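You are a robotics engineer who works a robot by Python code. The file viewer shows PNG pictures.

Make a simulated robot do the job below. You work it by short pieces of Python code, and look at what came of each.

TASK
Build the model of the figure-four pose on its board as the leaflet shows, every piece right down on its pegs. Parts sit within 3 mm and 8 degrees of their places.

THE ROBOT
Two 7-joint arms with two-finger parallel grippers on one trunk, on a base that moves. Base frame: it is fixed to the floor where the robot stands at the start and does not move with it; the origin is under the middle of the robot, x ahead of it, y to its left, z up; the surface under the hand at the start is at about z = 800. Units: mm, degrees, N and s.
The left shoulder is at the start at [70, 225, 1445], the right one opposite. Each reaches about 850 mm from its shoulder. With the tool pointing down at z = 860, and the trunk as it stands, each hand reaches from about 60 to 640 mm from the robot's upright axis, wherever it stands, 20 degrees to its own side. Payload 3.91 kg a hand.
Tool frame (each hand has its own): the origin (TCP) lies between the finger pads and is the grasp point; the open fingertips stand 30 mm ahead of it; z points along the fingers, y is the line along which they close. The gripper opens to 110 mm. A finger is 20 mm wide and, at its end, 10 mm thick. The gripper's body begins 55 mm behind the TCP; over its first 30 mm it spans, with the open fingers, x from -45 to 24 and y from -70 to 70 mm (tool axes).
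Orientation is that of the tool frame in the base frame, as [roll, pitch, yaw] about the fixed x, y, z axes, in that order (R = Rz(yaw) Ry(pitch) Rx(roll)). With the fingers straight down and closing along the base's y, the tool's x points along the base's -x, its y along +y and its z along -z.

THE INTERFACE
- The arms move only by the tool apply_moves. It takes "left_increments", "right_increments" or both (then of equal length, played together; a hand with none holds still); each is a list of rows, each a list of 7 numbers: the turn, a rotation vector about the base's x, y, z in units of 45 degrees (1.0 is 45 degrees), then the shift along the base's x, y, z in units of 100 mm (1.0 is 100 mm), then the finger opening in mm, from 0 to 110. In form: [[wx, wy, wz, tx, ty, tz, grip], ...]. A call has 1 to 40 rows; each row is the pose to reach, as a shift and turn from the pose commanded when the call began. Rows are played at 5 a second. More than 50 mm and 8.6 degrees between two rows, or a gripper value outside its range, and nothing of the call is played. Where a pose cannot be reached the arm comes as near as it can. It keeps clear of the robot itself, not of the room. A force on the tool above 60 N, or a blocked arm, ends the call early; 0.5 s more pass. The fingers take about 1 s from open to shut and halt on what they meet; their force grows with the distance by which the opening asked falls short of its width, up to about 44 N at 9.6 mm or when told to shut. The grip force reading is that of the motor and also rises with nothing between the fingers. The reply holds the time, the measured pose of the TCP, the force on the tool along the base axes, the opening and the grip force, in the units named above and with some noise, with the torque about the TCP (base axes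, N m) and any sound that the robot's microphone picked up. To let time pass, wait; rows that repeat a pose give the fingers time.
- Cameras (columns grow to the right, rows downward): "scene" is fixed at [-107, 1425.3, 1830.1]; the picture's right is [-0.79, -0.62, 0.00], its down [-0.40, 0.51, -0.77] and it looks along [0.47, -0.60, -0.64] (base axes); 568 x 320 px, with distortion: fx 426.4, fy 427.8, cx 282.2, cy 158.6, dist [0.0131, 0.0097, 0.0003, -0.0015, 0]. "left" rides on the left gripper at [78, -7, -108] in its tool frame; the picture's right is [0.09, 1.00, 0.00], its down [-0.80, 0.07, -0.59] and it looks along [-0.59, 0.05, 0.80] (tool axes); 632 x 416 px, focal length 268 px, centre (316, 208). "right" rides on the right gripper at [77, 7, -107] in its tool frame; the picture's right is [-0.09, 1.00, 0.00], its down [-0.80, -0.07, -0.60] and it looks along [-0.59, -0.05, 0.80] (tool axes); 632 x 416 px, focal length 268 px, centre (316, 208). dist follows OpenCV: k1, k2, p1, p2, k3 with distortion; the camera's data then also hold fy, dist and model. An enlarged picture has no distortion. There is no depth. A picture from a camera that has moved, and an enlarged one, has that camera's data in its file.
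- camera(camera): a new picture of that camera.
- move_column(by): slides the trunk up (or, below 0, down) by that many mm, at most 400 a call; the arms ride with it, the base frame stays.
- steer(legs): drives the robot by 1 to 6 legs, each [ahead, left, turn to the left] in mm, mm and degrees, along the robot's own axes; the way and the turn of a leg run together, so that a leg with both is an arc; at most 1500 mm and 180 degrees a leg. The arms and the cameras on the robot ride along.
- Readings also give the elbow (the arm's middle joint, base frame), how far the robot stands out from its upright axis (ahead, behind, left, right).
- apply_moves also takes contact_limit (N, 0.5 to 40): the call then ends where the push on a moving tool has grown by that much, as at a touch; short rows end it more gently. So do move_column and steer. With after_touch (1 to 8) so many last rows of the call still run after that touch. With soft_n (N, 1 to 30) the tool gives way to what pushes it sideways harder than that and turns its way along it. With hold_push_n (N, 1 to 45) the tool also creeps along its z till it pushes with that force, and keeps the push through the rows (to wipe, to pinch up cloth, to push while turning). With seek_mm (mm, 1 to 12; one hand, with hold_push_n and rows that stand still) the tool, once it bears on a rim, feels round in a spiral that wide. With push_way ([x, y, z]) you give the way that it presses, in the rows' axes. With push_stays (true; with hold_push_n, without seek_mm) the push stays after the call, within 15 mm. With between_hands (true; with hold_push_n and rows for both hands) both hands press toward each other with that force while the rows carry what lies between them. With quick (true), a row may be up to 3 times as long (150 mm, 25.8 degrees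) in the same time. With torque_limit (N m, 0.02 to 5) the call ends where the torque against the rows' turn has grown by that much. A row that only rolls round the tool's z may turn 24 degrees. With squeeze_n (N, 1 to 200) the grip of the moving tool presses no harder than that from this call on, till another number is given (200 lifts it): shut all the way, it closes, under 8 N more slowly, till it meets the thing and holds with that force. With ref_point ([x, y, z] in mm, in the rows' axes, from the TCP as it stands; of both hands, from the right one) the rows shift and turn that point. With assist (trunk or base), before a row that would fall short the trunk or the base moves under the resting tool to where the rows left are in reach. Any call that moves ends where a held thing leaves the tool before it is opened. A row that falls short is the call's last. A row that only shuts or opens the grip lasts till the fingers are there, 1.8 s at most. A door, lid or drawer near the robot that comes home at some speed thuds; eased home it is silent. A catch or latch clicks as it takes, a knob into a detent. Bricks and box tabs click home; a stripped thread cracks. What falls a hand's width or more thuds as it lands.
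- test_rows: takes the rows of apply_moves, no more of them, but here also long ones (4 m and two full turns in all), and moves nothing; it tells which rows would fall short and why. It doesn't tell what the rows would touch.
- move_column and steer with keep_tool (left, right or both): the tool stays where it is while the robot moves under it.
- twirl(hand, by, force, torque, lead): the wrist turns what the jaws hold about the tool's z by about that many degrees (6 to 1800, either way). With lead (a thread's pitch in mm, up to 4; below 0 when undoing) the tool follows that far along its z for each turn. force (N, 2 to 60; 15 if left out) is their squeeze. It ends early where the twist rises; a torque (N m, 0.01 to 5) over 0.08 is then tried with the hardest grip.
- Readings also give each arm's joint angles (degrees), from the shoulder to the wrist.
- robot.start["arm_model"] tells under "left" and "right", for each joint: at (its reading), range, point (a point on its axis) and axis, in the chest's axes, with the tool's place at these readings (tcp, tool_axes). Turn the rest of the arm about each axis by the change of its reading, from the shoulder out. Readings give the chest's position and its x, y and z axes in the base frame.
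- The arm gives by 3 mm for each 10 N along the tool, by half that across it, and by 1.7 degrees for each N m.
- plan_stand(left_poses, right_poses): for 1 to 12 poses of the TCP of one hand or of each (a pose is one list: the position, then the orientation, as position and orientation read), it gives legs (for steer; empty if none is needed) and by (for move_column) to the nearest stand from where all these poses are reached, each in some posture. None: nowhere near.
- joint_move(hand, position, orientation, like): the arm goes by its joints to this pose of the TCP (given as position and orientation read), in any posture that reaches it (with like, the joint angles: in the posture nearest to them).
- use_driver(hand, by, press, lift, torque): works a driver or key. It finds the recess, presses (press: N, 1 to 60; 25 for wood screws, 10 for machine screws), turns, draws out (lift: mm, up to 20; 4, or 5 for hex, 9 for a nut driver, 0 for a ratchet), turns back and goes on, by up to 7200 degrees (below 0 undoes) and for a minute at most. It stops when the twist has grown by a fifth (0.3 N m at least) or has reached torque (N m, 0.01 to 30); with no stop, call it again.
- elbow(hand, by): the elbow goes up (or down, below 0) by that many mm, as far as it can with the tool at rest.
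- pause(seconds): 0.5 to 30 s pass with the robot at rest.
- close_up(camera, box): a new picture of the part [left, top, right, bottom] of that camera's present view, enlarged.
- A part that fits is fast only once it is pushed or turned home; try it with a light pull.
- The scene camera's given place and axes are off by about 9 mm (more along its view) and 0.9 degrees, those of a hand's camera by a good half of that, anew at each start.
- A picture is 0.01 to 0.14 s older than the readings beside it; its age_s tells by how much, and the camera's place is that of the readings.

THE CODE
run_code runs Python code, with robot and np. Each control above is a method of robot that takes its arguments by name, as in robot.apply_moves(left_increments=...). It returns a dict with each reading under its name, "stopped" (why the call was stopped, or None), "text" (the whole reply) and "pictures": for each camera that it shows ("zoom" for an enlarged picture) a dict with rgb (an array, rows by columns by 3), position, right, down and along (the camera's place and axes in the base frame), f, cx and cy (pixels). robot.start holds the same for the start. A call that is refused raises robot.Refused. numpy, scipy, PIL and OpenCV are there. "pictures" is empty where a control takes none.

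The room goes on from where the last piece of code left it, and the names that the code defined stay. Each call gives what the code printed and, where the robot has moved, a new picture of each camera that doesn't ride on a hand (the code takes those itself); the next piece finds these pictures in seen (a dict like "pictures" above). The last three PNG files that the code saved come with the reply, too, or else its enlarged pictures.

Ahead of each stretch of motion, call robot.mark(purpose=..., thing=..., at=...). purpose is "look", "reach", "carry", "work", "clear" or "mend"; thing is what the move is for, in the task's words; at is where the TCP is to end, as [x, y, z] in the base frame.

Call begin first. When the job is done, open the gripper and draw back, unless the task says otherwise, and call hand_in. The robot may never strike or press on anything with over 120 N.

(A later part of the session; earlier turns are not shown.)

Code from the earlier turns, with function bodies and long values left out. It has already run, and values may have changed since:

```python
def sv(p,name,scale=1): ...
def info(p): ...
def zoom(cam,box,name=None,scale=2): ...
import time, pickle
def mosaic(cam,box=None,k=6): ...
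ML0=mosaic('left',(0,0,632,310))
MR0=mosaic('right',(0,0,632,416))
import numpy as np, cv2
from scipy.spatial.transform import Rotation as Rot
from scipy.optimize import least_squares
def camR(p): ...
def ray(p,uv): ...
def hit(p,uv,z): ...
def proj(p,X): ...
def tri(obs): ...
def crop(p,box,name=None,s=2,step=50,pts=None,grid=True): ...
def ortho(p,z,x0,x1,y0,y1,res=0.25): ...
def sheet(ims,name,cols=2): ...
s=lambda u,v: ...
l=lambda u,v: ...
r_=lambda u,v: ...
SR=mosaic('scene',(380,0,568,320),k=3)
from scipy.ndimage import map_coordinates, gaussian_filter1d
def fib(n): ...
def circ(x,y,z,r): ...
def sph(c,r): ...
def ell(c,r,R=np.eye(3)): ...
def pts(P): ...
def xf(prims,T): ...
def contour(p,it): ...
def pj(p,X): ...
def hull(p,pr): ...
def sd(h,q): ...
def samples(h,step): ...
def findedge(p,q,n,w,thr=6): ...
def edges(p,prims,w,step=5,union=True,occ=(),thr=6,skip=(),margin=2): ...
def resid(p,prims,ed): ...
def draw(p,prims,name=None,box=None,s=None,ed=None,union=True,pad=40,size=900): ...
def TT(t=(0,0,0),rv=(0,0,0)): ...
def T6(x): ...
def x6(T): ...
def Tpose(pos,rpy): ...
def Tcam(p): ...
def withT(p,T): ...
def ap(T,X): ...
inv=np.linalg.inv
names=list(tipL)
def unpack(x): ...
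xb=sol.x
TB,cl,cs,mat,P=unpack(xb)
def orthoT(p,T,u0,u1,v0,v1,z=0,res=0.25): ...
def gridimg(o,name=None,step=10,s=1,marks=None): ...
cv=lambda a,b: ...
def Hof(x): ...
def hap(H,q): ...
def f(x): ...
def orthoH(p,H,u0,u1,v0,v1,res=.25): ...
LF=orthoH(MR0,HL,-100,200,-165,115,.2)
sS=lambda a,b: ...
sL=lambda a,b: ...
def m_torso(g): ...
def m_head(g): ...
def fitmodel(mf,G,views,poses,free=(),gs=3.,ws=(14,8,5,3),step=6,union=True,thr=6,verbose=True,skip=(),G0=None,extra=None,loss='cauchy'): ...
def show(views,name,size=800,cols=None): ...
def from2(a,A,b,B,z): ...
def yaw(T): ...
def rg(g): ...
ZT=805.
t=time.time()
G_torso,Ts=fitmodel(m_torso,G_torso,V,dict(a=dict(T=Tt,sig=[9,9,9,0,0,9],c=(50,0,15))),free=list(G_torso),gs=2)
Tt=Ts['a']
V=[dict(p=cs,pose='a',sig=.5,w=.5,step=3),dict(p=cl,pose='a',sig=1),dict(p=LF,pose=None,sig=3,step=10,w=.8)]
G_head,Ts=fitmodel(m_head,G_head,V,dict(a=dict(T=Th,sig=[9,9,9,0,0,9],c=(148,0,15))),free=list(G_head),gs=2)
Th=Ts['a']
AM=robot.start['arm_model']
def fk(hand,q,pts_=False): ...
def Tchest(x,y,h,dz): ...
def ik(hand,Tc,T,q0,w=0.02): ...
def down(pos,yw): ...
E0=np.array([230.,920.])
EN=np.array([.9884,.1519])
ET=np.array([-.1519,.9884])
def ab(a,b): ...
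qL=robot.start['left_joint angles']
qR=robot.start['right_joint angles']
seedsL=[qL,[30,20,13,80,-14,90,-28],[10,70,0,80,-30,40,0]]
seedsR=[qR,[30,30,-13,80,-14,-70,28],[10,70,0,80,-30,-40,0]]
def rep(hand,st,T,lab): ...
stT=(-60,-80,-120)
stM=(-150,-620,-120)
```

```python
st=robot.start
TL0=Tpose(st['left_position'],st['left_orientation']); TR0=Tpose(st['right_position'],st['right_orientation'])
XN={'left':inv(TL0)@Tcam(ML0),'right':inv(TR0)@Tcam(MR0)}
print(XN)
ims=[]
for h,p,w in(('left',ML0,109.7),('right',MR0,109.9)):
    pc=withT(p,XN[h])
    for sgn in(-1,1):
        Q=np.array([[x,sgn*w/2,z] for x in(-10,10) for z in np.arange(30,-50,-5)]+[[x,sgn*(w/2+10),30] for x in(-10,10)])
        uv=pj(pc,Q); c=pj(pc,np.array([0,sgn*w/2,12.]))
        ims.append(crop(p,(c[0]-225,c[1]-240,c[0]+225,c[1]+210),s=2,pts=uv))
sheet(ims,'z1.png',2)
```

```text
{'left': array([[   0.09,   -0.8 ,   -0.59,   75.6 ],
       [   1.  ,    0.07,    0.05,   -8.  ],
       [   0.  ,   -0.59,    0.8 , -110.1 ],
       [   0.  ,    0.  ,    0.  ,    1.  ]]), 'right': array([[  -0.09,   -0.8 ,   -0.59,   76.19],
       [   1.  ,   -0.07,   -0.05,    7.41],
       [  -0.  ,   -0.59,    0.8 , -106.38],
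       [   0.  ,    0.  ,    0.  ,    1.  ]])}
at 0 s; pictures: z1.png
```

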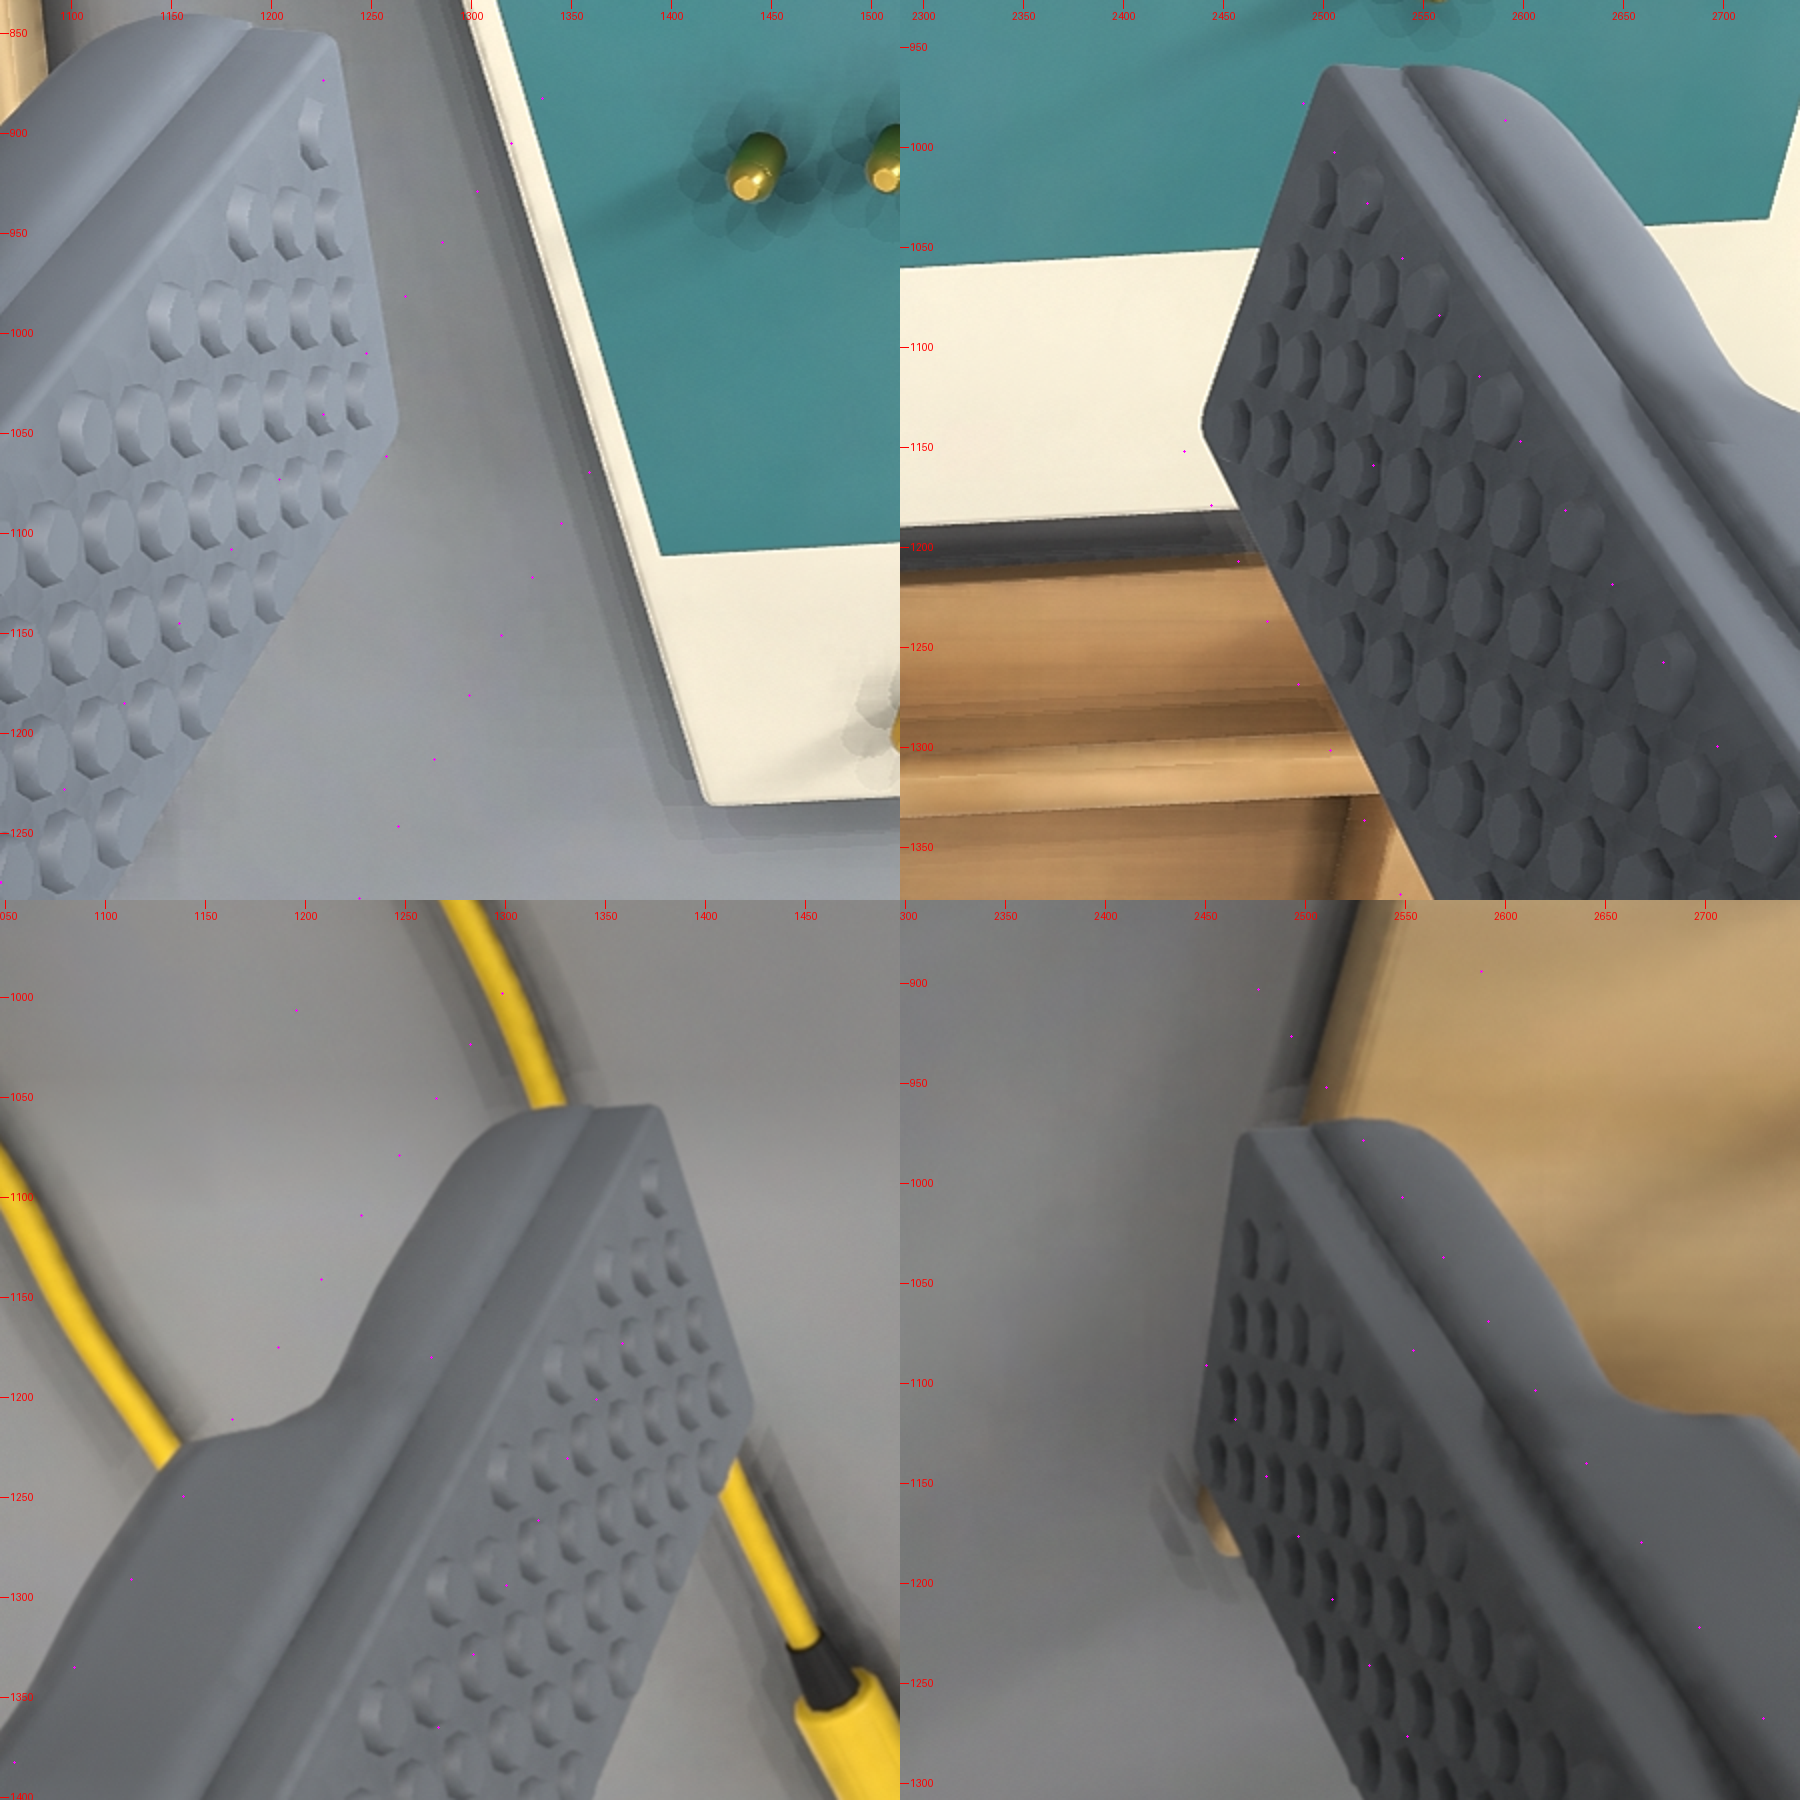

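```python
org={}
for i,(h,p,w) in enumerate((('left',ML0,109.7),('right',MR0,109.9))):
    for j,sgn in enumerate((-1,1)):
        c=pj(withT(p,XN[h]),np.array([0,sgn*w/2,12.])); org[h,sgn]=np.array([int(c[0]-225)-j*450-.5,int(c[1]-240)-i*450-.5])
fp={('left',-1):[(337,34),(400,428),(22,425),(120,880)],('left',1):[(1327,63),(1200,425),(1800,760),(1437,898)],('right',-1):[(662,1103),(755,1410),(290,1795),(592,1798)],('right',1):[(1240,1130),(1193,1455),(1690,1798),(1350,1798)]}
scr={'left':np.array([(278,806),(590,823),(1294,863),(1565,878)])*2.,'right':np.array([(452,771),(629,761),(1081,740),(1277,730)])/.45}
edg={'left':np.array([(330,718),(1500,792)])*2.,'right':np.array([(470,716),(1280,672)])/.45}
def f(x):
    r=[];hw,sx,sz,y1,y2,ez=x[12:18]
    for i,(h,p,w) in enumerate((('left',ML0,109.7),('right',MR0,109.9))):
        pc=withT(p,XN[h]@T6(x[6*i:6*i+6]))
        for sgn in(-1,1):
            q=np.array(fp[h,sgn])/2+org[h,sgn]
            r+=list((pj(pc,np.array([[hw,sgn*w/2,30],[-hw,sgn*w/2,30]]))-q[:2]).ravel()/2)
            for k,xx in((2,hw),(3,-hw)):
                a,b=pj(pc,np.array([[xx,sgn*w/2,30],[xx,sgn*w/2,-10]])); d=(b-a)/np.linalg.norm(b-a); r.append((d[0]*(q[k]-a)[1]-d[1]*(q[k]-a)[0])/3)
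        r+=list((pj(pc,np.array([[sx,y,sz] for y in(-y2,-y1,y1,y2)]))-scr[h]).ravel()/3)
        r+=list(x[6*i:6*i+3]/8)+list(x[6*i+3:6*i+6]/.5)
    return np.r_[r,ez]
sol=least_squares(f,np.r_[np.zeros(12),10,24,-62,25,45,0]); print(sol.x); print(sol.fun); print(np.sqrt(np.diag(inv(sol.jac.T@sol.jac))))
XF={h:XN[h]@T6(sol.x[6*i:6*i+6]) for i,h in enumerate(('left','right'))}; print(XF['left'][:3,3],XF['right'][:3,3])
r=robot.camera(camera='left'); print(r.keys()); print(r['text'])
```

```text
[  3.03  -0.42  13.51  -0.17   0.31   0.04  -2.34  -2.26 -11.68   0.49  -0.33  -0.35   9.57  23.34 -63.57  24.33  44.41   0.  ]
[ 0.38  0.06  0.74  0.63 -0.94 -0.08 -0.48 -0.62 -0.29  0.07 -0.23  0.04  0.15 -0.28 -0.13  0.15  0.03  0.05  0.24  0.29  0.38 -0.05  1.69 -0.35  0.63  0.09
 -0.57  0.03  0.22  0.09 -1.35 -0.44  0.33 -0.48  0.96  0.52 -4.04  2.99  0.3   0.15  0.57  0.86  0.24 -0.64  0.12 -0.63 -0.29 -0.28 -1.46  0.98 -0.66 -0.69
  0.  ]
[0.18 0.47 0.19 0.19 0.08 0.06 0.25 0.55 0.23 0.19 0.09 0.07 0.07 0.8  0.63 0.36 0.66 1.  ]
[ 68.22  -4.33 -98.96] [  85.12    5.84 -114.43]
dict_keys(['stopped', 'text', 'taken', 'pictures'])
taken
at 0 s; pictures: none, as the robot has not moved
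```

```python
open('mot.py','w').write('''
from scipy.spatial.transform import Slerp
def upd(r,quiet=False):
    global RD
    RD=r
    if not quiet:
        print('t',r.get('clock'),'stopped:',r.get('stopped'),'| base',r.get('robot x, y, heading'),'trunk',r.get('trunk travel left (down, up)'))
        for h in('left','right'):
            if h+'_position' in r: print(' ',h,r[h+'_position'],r[h+'_orientation'],'F',r[h+'_force'],'M',r[h+'_torque'],'w',r[h+'_gripper_width'],r[h+'_gripper_force'],'q',np.round(r[h+'_joint angles']).astype(int),'el',np.round(r[h+'_elbow']).astype(int))
        known=('clock','left_','right_','trunk','robot x','stands','chest','at ')
        ex=[l for l in r['text'].splitlines() if not l.startswith(known)]
        if ex: print('  >>',ex)
    return r
def cur(h): return Tpose(RD[h+'_position'],RD[h+'_orientation'])
def path(T0,g0,wps,vmax=42,wmax=7.5,blend=25,n=None,ease=True):
    """wps: list of (T,grip); a smooth path through them, corners rounded"""
    Ts=[T0]+[w[0] for w in wps]; gs=[g0]+[w[1] for w in wps]
    P=np.array([T[:3,3] for T in Ts]); Rs=Rot.from_matrix([T[:3,:3] for T in Ts])
    seg=np.array([max(np.linalg.norm(P[i+1]-P[i]),np.degrees((Rs[i+1]*Rs[i].inv()).magnitude())*vmax/wmax,1e-3) for i in range(len(wps))])
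    c=np.r_[0,np.cumsum(seg)]; L=c[-1]
    if n is None: n=max(2,int(np.ceil(L/vmax*1.25+1)))
    t=np.arange(1,n+1)/n
    if ease:
        tt=np.linspace(0,1,501); a=min(.2,3/n); v=np.minimum(1,np.minimum(tt,1-tt)/a); s=np.interp(t,tt,np.cumsum(v)/v.sum())*L
    else: s=t*L
    s[-1]=L; sl=Slerp(c,Rs); out=[]
    for si in s:
        b=min(blend,si,L-si); ss=np.clip(si+np.linspace(-b,b,9),0,L)
        T=np.eye(4); T[:3,3]=[np.interp(ss,c,P[:,k]).mean() for k in range(3)]; T[:3,:3]=sl(ss).mean().as_matrix()
        out.append((T,float(np.interp(si,c,gs))))
    return out
def torows(T0,pth):
    rows=[];prev=np.zeros(3)
    for T,g in pth:
        rv=np.degrees(Rot.from_matrix(T[:3,:3]@T0[:3,:3].T).as_rotvec())
        rows.append([*(rv/45),*((T[:3,3]-T0[:3,3])/100),min(110,max(0,g))])
    return [[float(v) for v in r] for r in rows]
GR={'left':110.,'right':110.}
def mk(left=None,right=None,hold=0,**kw):
    w={h:v for h,v in(('left',left),('right',right)) if v}
    n=kw.pop('n',None) or max(len(path(cur(h),GR[h],v,**kw)) for h,v in w.items())
    out={}
    for h,v in w.items():
        r=torows(cur(h),path(cur(h),GR[h],v,n=n,**kw)); out[h+'_increments']=r+[r[-1]]*hold
    return out
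def run(rows,quiet=False,**kw):
    r=robot.apply_moves(**rows,**kw)
    for k,v in rows.items(): GR[k.split('_')[0]]=v[-1][6]
    return upd(r,quiet)
def test(rows): print(len(list(rows.values())[0]),'rows:',robot.test_rows(**rows)['text'])
def drive(x,y,h,**kw):
    x0,y0,h0=RD['robot x, y, heading']; dh=h-h0; a=np.radians(h0+dh/2); d=np.array([x-x0,y-y0])/np.sinc(np.radians(dh)/2/np.pi)
    leg=[float(d[0]*np.cos(a)+d[1]*np.sin(a)),float(-d[0]*np.sin(a)+d[1]*np.cos(a)),float(dh)]
    print('leg',leg); return upd(robot.steer(legs=[leg],**kw))
def snap(h,box=None,k=6):
    p=mosaic(h,box,k); p['tool']=cur(h); p['rep']=Tcam(p); p['w']=RD[h+'_gripper_width']; p['hand']=h; return p
def fl(v): return [float(a) for a in v]
''')
exec(open('mot.py').read())
RD=robot.start
ML0.update(tool=TL0,rep=Tcam(ML0),w=109.7,hand='left'); MR0.update(tool=TR0,rep=Tcam(MR0),w=109.9,hand='right')
print('foot tip',tri([(withT(ML0,TL0@XF['left']),np.array([255,660])*2.),(withT(MR0,TR0@XF['right']),np.array([1461,568])/.45)]))
rows=mk(right=[(down([430,-130,1150],-160),70)]); test(rows)
robot.mark(purpose='reach',thing='head (hand up and clear of the leg stand for the drive)',at=[430,-130,1150])
run(rows)
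MR1=snap('right',(0,0,632,300)); sv(MR1,'z1.png',.45)
print(inv(MR1['tool'])@MR1['rep'])
```

```text
foot tip (array([588.5 , 124.15, 926.89]), [0.25630746168499463, 0.25630746168488044])
6 rows: right hand would fall short: row 2, 3, 4, 5, 6 (row 2: the arm would meet the robot's body; short by 28.0 mm and 4.0 degrees; another posture of the arm reaches the last pose; with assist the robot looks for a place from which the rows are in reach)
t 1.7 stopped: None | base [0.8, 2.6, 0.1] trunk [-940.0, 0.0]
  left [400.1, 417.4, 1112.0] [-180.0, -0.1, 180.0] F [0.1, 0.1, -0.2] M [0.01, 0.01, 0.0] w 109.7 0.1 q [-42 114  14 108 -56   8 122] el [ 166  496 1523]
  right [491.4, -89.0, 1038.1] [-179.8, -0.1, -177.6] F [-0.3, 0.2, -0.6] M [0.04, 0.0, -0.01] w 98.0 0.0 q [  12   -7  -10   90  -21 -104   30] el [ 152 -183 1156]
  >> ["right hand out of reach, approached as far as the arm can: row 2 (row 2: the arm would meet the robot's body; short by 27.0 mm and 4.0 degrees)", "right joints allow a turn about the tool's z of: [210.0, 0.0]"]
[[  -0.09   -0.8    -0.59   77.15]
 [   1.     -0.07   -0.05    6.85]
 [  -0.     -0.59    0.8  -107.29]
 [   0.      0.      0.      1.  ]]
at 2 s; pictures: scene, z1.png
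```

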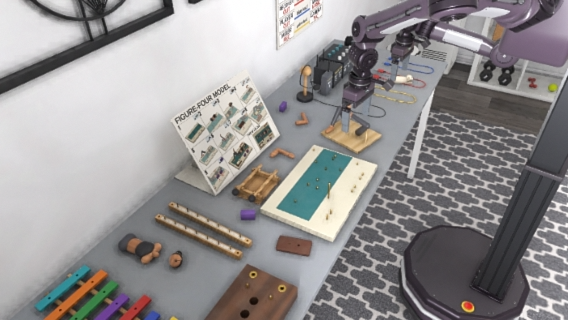

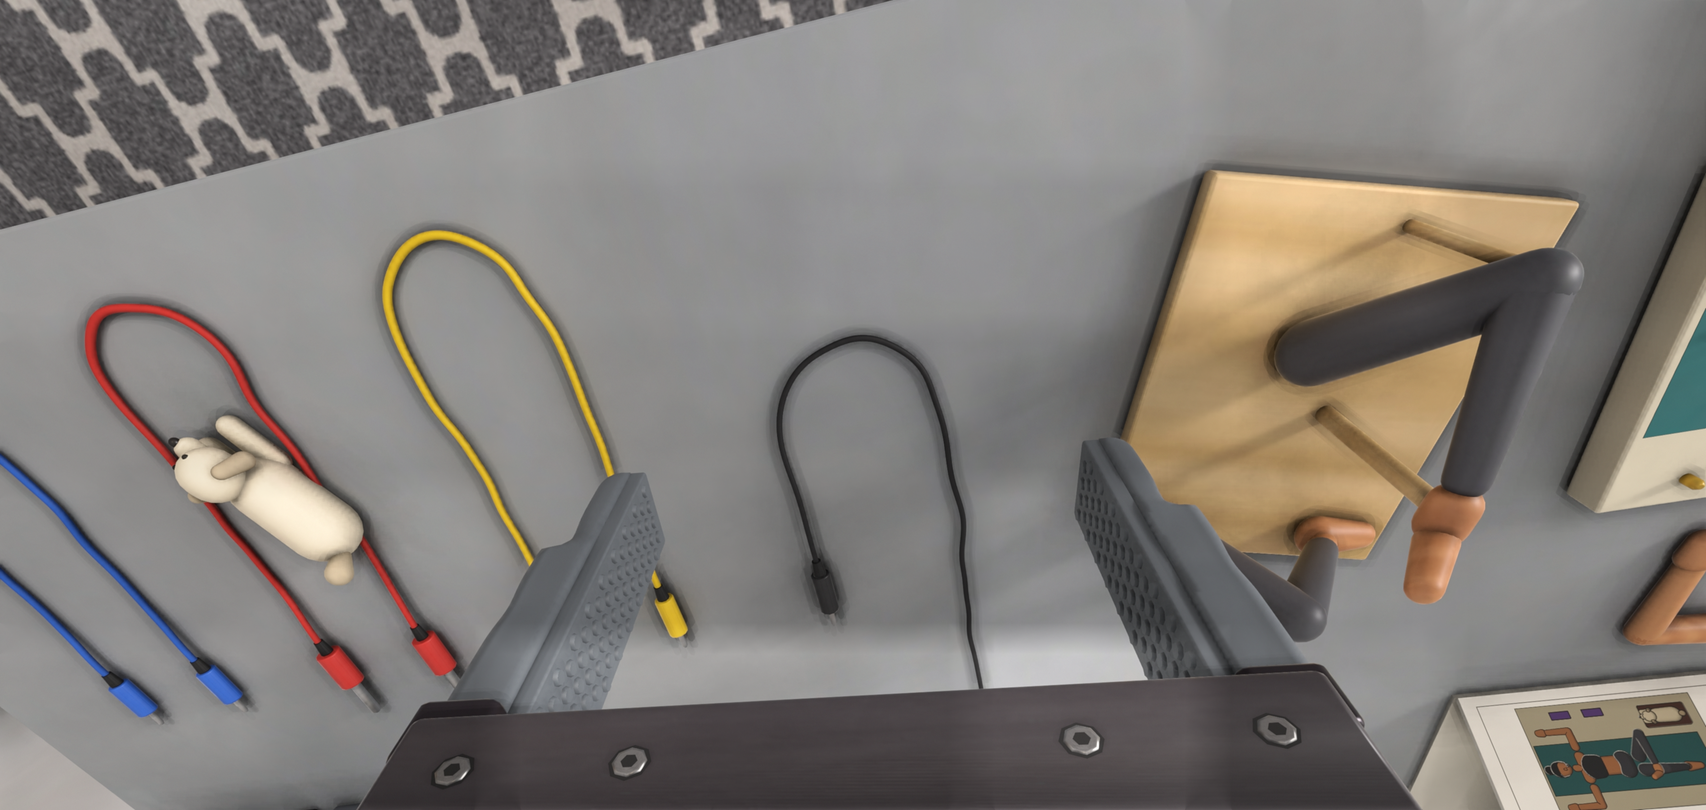

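```python
for i in range(3):
    for h in('left','right'):
        p=robot.camera(camera=h)['pictures'][h]; print(h,p['position'],p['right'],p['along'])
print(ML0['position'],MR1['position'])
np.set_printoptions(precision=4); print(p['right'],p['down'],p['along']); print(XN['left'],XN['right'],inv(MR1['tool'])@MR1['rep']); np.set_printoptions(precision=2)
crop(MR1,(3330,1490,3792,1800),'z1.png',s=4,step=20)
```

```text
left [ 324.1  410.5 1220.3] [-0.09  1.   -0.  ] [ 0.59  0.05 -0.81]
right [ 414.2  -85.  1145.5] [ 0.05  1.   -0.  ] [ 0.59 -0.03 -0.81]
left [ 324.1  410.5 1220.3] [-0.09  1.   -0.  ] [ 0.59  0.05 -0.81]
right [ 414.2  -85.  1145.5] [ 0.05  1.   -0.  ] [ 0.59 -0.03 -0.81]
left [ 324.1  410.5 1220.3] [-0.09  1.   -0.  ] [ 0.59  0.05 -0.81]
right [ 414.2  -85.  1145.5] [ 0.05  1.   -0.  ] [ 0.59 -0.03 -0.81]
[ 324.6  410.6 1219.9] [ 414.2  -85.  1145.5]
[ 0.0463  0.9989 -0.0024] [ 0.8047 -0.0359  0.5927] [ 0.5919 -0.0294 -0.8054]
[[   0.088    -0.8017   -0.5912   75.6   ]
 [   0.9961    0.0725    0.05     -8.    ]
 [   0.0028   -0.5933    0.805  -110.1   ]
 [   0.        0.        0.        1.    ]] [[  -0.0873   -0.8009   -0.5924   76.1858]
 [   0.9962   -0.071    -0.0508    7.4143]
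 [  -0.0014   -0.5945    0.8041 -106.3803]
 [   0.        0.        0.        1.    ]] [[  -0.0881   -0.8014   -0.5916   77.1521]
 [   0.9961   -0.0716   -0.0513    6.8548]
 [  -0.0012   -0.5938    0.8046 -107.2901]
 [   0.        0.        0.        1.    ]]
at 2 s; pictures: z1.png
```

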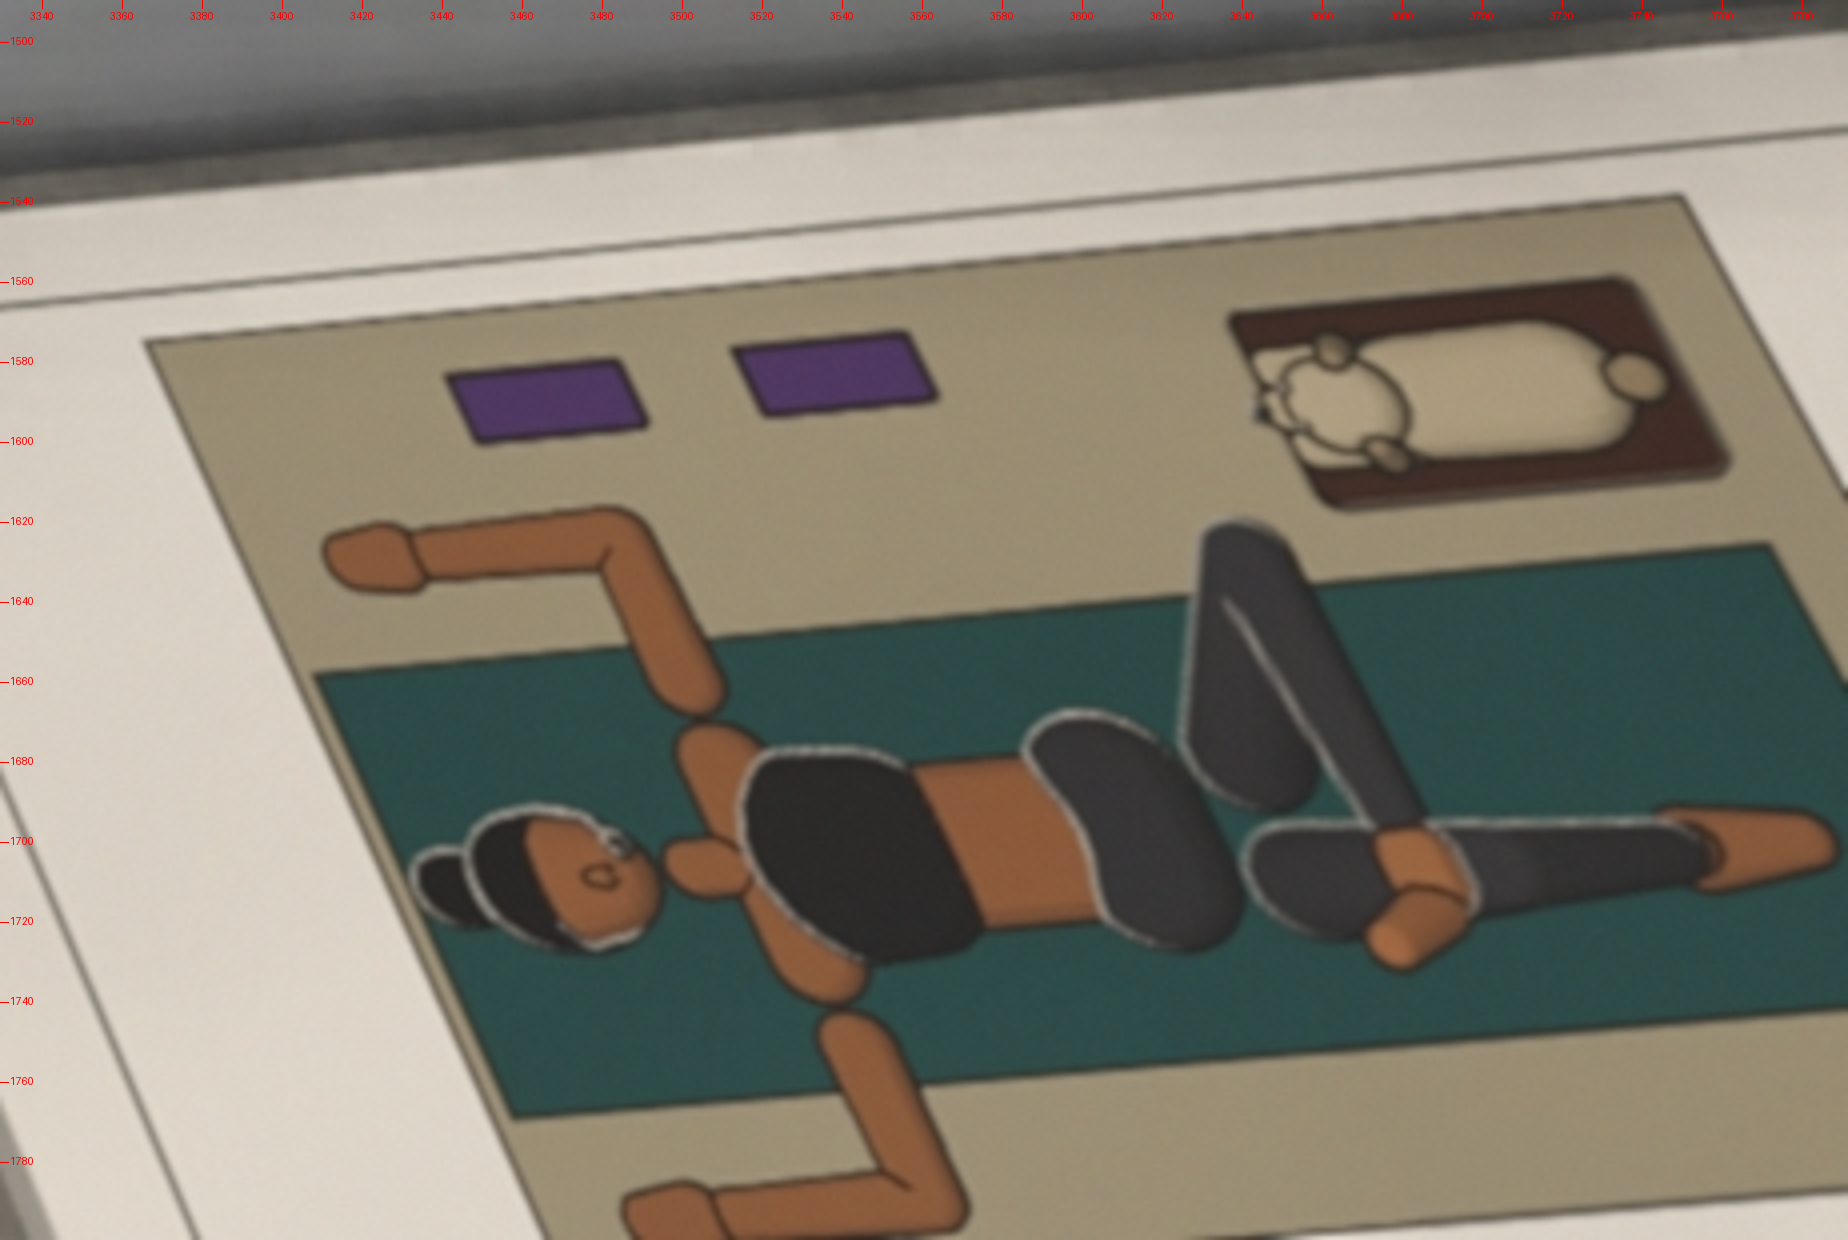

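```python
LP=snap('right',(527,240,632,310)); off=np.array([527*6,240*6])
LPb=snap('right',(527,240,632,310)); LP['rgb']=((LP['rgb'].astype(int)+LPb['rgb'])//2).astype(np.uint8)
cv=lambda a,b:np.array([3330+a/4-.5,1490+b/4-.5])-off
A=np.float32([(190.8,-156.3),(-210.8,-156.3),(186.2,-59.8),(-186.2,-59.8),(186.2,60.4)]); B=np.float32([cv(146,343),cv(1683,196),cv(316,676),cv(1770,544),cv(513,1117)])
H0,_=cv2.findHomography(A,B)
gray=LP['rgb'].astype(np.float32).sum(2)/3
def linepts(H,a,b,n=25):
    out=[]
    a=np.array(a,float);b=np.array(b,float);d=(b-a)/np.linalg.norm(b-a);nn=np.array([-d[1],d[0]])
    for t in np.linspace(0,1,n):
        c=a+(b-a)*t; s=np.arange(-4,4.01,.1); pr=0
        uv0=hap(H,c)[0]
        if uv0[0]>gray.shape[1]-8 or uv0[1]>gray.shape[0]-8: continue
        for o in np.linspace(-2,2,9):
            uv=hap(H,c+s[:,None]*nn+o*d); pr=pr+map_coordinates(gray,[uv[:,1],uv[:,0]],order=3,mode='nearest')/9
        out.append((c,s,pr,nn))
    return out
import matplotlib; matplotlib.use('Agg'); import matplotlib.pyplot as plt
L={'bS':((-200,-156.3),(180,-156.3)),'bN':((-150,104.8),(180,104.8)),'bW':((-210.8,-150),(-210.8,-85)),'bE':((190.8,-150),(190.8,-65)),'mS':((-180,-59.8),(-85,-59.8)),'mS2':((110,-59.8),(180,-59.8)),'mN':((-150,60.4),(70,60.4)),'mE':((186.2,-55),(186.2,-15)),'mW':((-186.2,-57),(-186.2,-40))}
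fig,ax=plt.subplots(3,3,figsize=(14,9))
for a,(k,v) in zip(ax.ravel(),L.items()):
    for c,s,pr,nn in linepts(H0,*v,n=8): a.plot(s,pr)
    a.set_title(k+str(nn))
plt.tight_layout(); plt.savefig('z2.png',dpi=80)
LF=orthoH(LP,H0,-215,200,-165,115,.22); gridimg(LF,'z1.png',marks=P)
```

```text
Traceback (most recent call last):
  File "code19", line 19, in <module>
    import matplotlib; matplotlib.use('Agg'); import matplotlib.pyplot as plt
    ^^^^^^^^^^^^^^^^^
ModuleNotFoundError: No module named 'matplotlib'
at 2 s; pictures: 179_zoom.png, 180_zoom.png, 181_zoom.png
```

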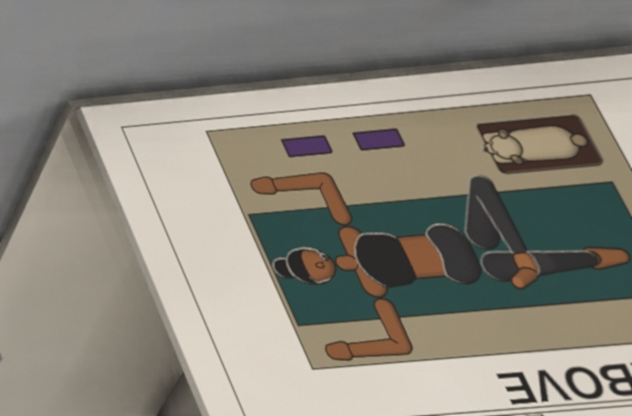

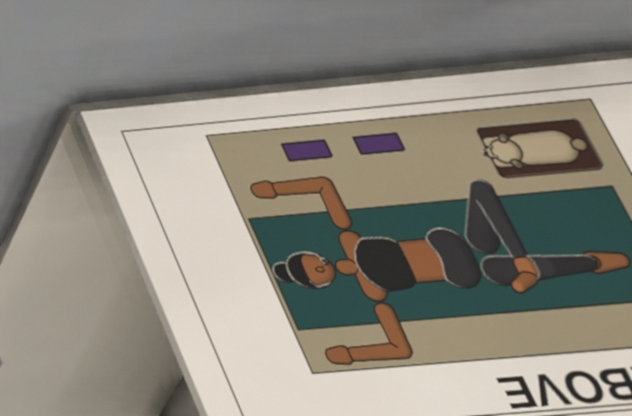

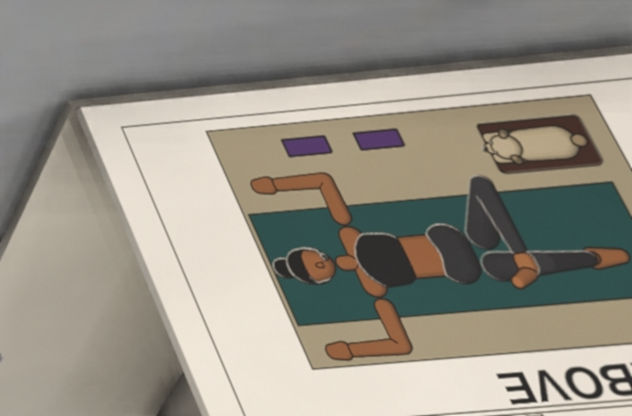

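```python
from scipy.special import erf
def linepos(s,pr):
    g=lambda x:x[0]+(x[1]-x[0])*.5*(1+erf((s-x[3])/x[4]/1.414))-x[2]*np.exp(-.5*((s-x[3])/x[4])**2)-pr
    return least_squares(g,[pr[0],pr[-1],40,0,.9],bounds=([0,0,0,-3,.4],[255,255,255,3,2])).x
L={'bS':((-200,-156.3),(180,-156.3)),'bN':((-150,104.8),(180,104.8)),'bW':((-210.8,-150),(-210.8,-85)),'bE':((190.8,-150),(190.8,-65)),'bE2':((190.8,65),(190.8,100)),'mS':((-180,-59.8),(-85,-59.8)),'mS2':((110,-59.8),(180,-59.8)),'mN':((-150,60.4),(70,60.4)),'mW':((-186.2,-57),(-186.2,-40))}
obs=[]
for k,v in L.items():
    o=[]
    for c,s_,pr,nn in linepts(H0,*v,n=10):
        x=linepos(s_,pr); obs.append((k,hap(H0,c+x[3]*nn)[0],c,nn)); o.append(x[3]*nn.sum())
    print(k,np.round(o,2))
def f(x):
    H=inv(H0@np.append(x[:8]+[1,0,0,0,1,0,0,0],1).reshape(3,3)); r=[]
    for k,uv,c,nn in obs:
        q=hap(H,uv)[0]; grow=x[8] if k[0]=='b' else x[9]
        r.append((q-c)@nn-grow*np.sign(c@nn))
    return np.r_[r,x[8:10]*.1]
sol=least_squares(f,np.zeros(10),x_scale=[1e-3,1e-3,1,1e-3,1e-3,1,1e-5,1e-5,1,1]); print(sol.x,sol.fun.std())
HL=H0@np.append(sol.x[:8]+[1,0,0,0,1,0,0,0],1).reshape(3,3)
LF=orthoH(LP,HL,-215,200,-165,115,.22); gridimg(LF,'z1.png',marks=P)
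```

```text
bS [-0.04 -0.04 -0.06 -0.07 -0.08 -0.08 -0.07 -0.03 -0.01 -0.07]
bN [3.   3.   2.83 2.71 2.51 2.33 2.14 1.93 1.73]
bW [0.27 0.25 0.21 0.2  0.17 0.13 0.12 0.07 0.05]
bE [0.24 0.26 0.29 0.32 0.32 0.35 0.35 0.35 0.39 0.4 ]
bE2 [0.56 0.58 0.57 0.6  0.63 0.62 0.63 0.64 0.65 0.66]
mS [ 0.03 -0.01 -0.03 -0.08 -0.1  -0.1  -0.12 -0.13 -0.13 -0.13]
mS2 [-0.55 -0.48 -0.59 -0.6  -0.53 -0.61 -0.68 -0.57 -0.65 -0.73]
mN [2.02 1.9  1.78 1.67 1.58 1.4  1.28 1.17 1.06]
mW [0.49 0.5  0.48 0.48 0.47 0.46 0.45 0.45 0.44 0.44]
[-0.01 -0.    0.24 -0.   -0.01  0.46  0.   -0.    2.68  1.42] 0.06970334966628458
at 2 s; pictures: z1.png
```

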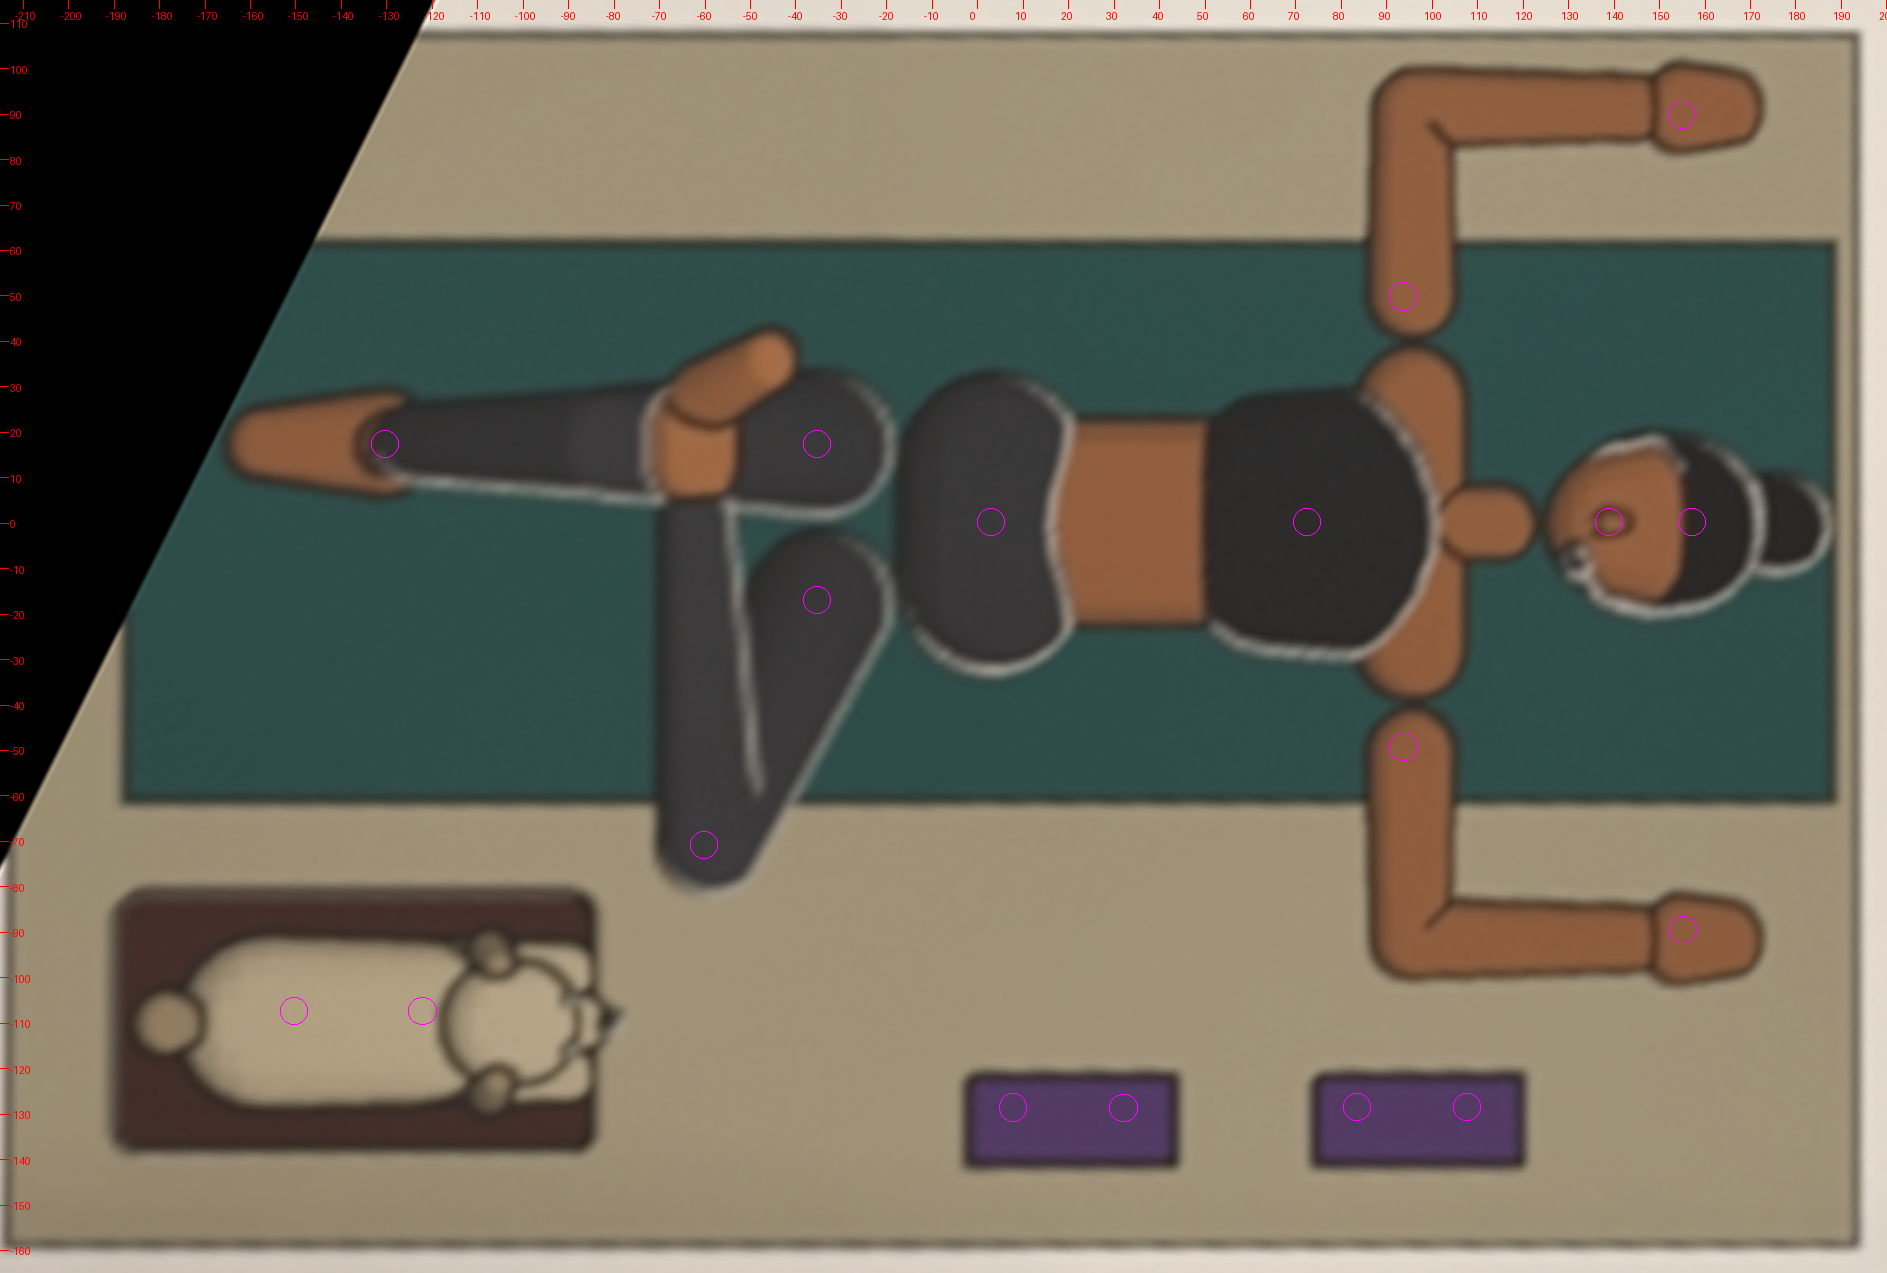

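```python
PB={n:q.copy() for n,q in zip(names,P)}
HL1=HL.copy()
# (name, axis of the coordinate, expected middle, seen lines in the present flat picture, span along)
pairs=[('bk1u',0,95.56,(73.9,120.2),(-138,-124)),('bk2u',0,19.93,(-2.3,44),(-138,-124)),('bk1v',1,-128.5,(-141.3,-121.2),(78,116)),('bk2v',1,-128.5,(-141.3,-121.2),(2,40)),
('faN',1,-89.52,(-99.8,-83.7),(110,143)),('faF',1,89.82,(83.9,100),(110,143)),('uaN',0,93.66,(86.3,105),(-58,-50)),('uaN2',0,93.66,(86.6,104.5),(-78,-65)),('uaF',0,93.56,(86.6,104.5),(65,78)),
('mat',1,.3,(-61.2,61.8),(110,180)),('mat2',1,.3,(-61.2,61.8),(-140,-80)),('matu',0,0,(-187.6,187.6),(-57,-42)),('dog',1,-107.27,(-128,-91.7),(-155,-125)),('brd',0,-10,(-213.5,193.5),(-150,-90))]
ob=[]
for k,axs,mid,ls,sp in pairs:
    ee=[]
    for l_ in ls:
        a,b=((l_,sp[0]),(l_,sp[1])) if axs==0 else ((sp[0],l_),(sp[1],l_))
        ee.append([hap(HL1,c+linepos(s_,pr)[3]*nn)[0] for c,s_,pr,nn in linepts(HL1,a,b,n=4)])
    n=min(len(e) for e in ee); ob.append((k,axs,mid,np.array(ee[0][:n]),np.array(ee[1][:n])))
def Hx(x): return HL1@np.append(x[:8]+[1,0,0,0,1,0,0,0],1).reshape(3,3)
def f(x):
    H=inv(Hx(x)); r=[]
    for k,axs,mid,a,b in ob: r+=list((hap(H,a)[:,axs]+hap(H,b)[:,axs])/2-mid)
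    for k in L:
        q=np.array([hap(H,uv)[0]@nn for kk,uv,c,nn in obs if kk==k]); r+=list(q-q.mean())
    return np.array(r)
sol=least_squares(f,np.zeros(8),x_scale=[1e-3,1e-3,1,1e-3,1e-3,1,1e-5,1e-5]); HL=Hx(sol.x); H=inv(HL)
for k,axs,mid,a,b in ob: print(k,(hap(H,a)[:,axs]+hap(H,b)[:,axs])/2-mid,'width',(hap(H,b)[:,axs]-hap(H,a)[:,axs]).mean().round(2))
for k in L: print(k,np.mean([hap(H,uv)[0]@nn for kk,uv,c,nn in obs if kk==k]).round(2),end='; ')
LF=orthoH(LP,HL,-215,200,-165,115,.22); gridimg(LF,'z1.png',marks=P)
```

```text
bk1u [-0.14 -0.14 -0.15 -0.07] width 45.09
bk2u [0.09 0.09 0.09 0.17] width 45.16
bk1v [-0.04 -0.03 -0.    0.03] width 19.11
bk2v [0.01 0.07 0.06 0.05] width 19.12
faN [ 0.    0.01 -0.05 -0.  ] width 14.86
faF [-0.03  0.03 -0.06 -0.03] width 14.91
uaN [0.01 0.06 0.06 0.07] width 18.46
uaN2 [0.07 0.04 0.02 0.05] width 17.63
uaF [ 0.    0.   -0.01  0.03] width 17.63
mat [0.   0.02 0.   0.01] width 120.5
mat2 [0.04 0.05 0.07] width 120.53
matu [-0.09 -0.09 -0.08 -0.09] width 371.5
dog [ 0.09 -0.04 -0.12 -0.14] width 36.36
brd [-0.02  0.01  0.02  0.  ] width 401.67
bS -155.45; bN 105.57; bW 210.83; bE -190.82; bE2 -190.54; mS -59.92; mS2 -59.94; mN 60.61; mW 185.82;
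at 2 s; pictures: z1.png
```

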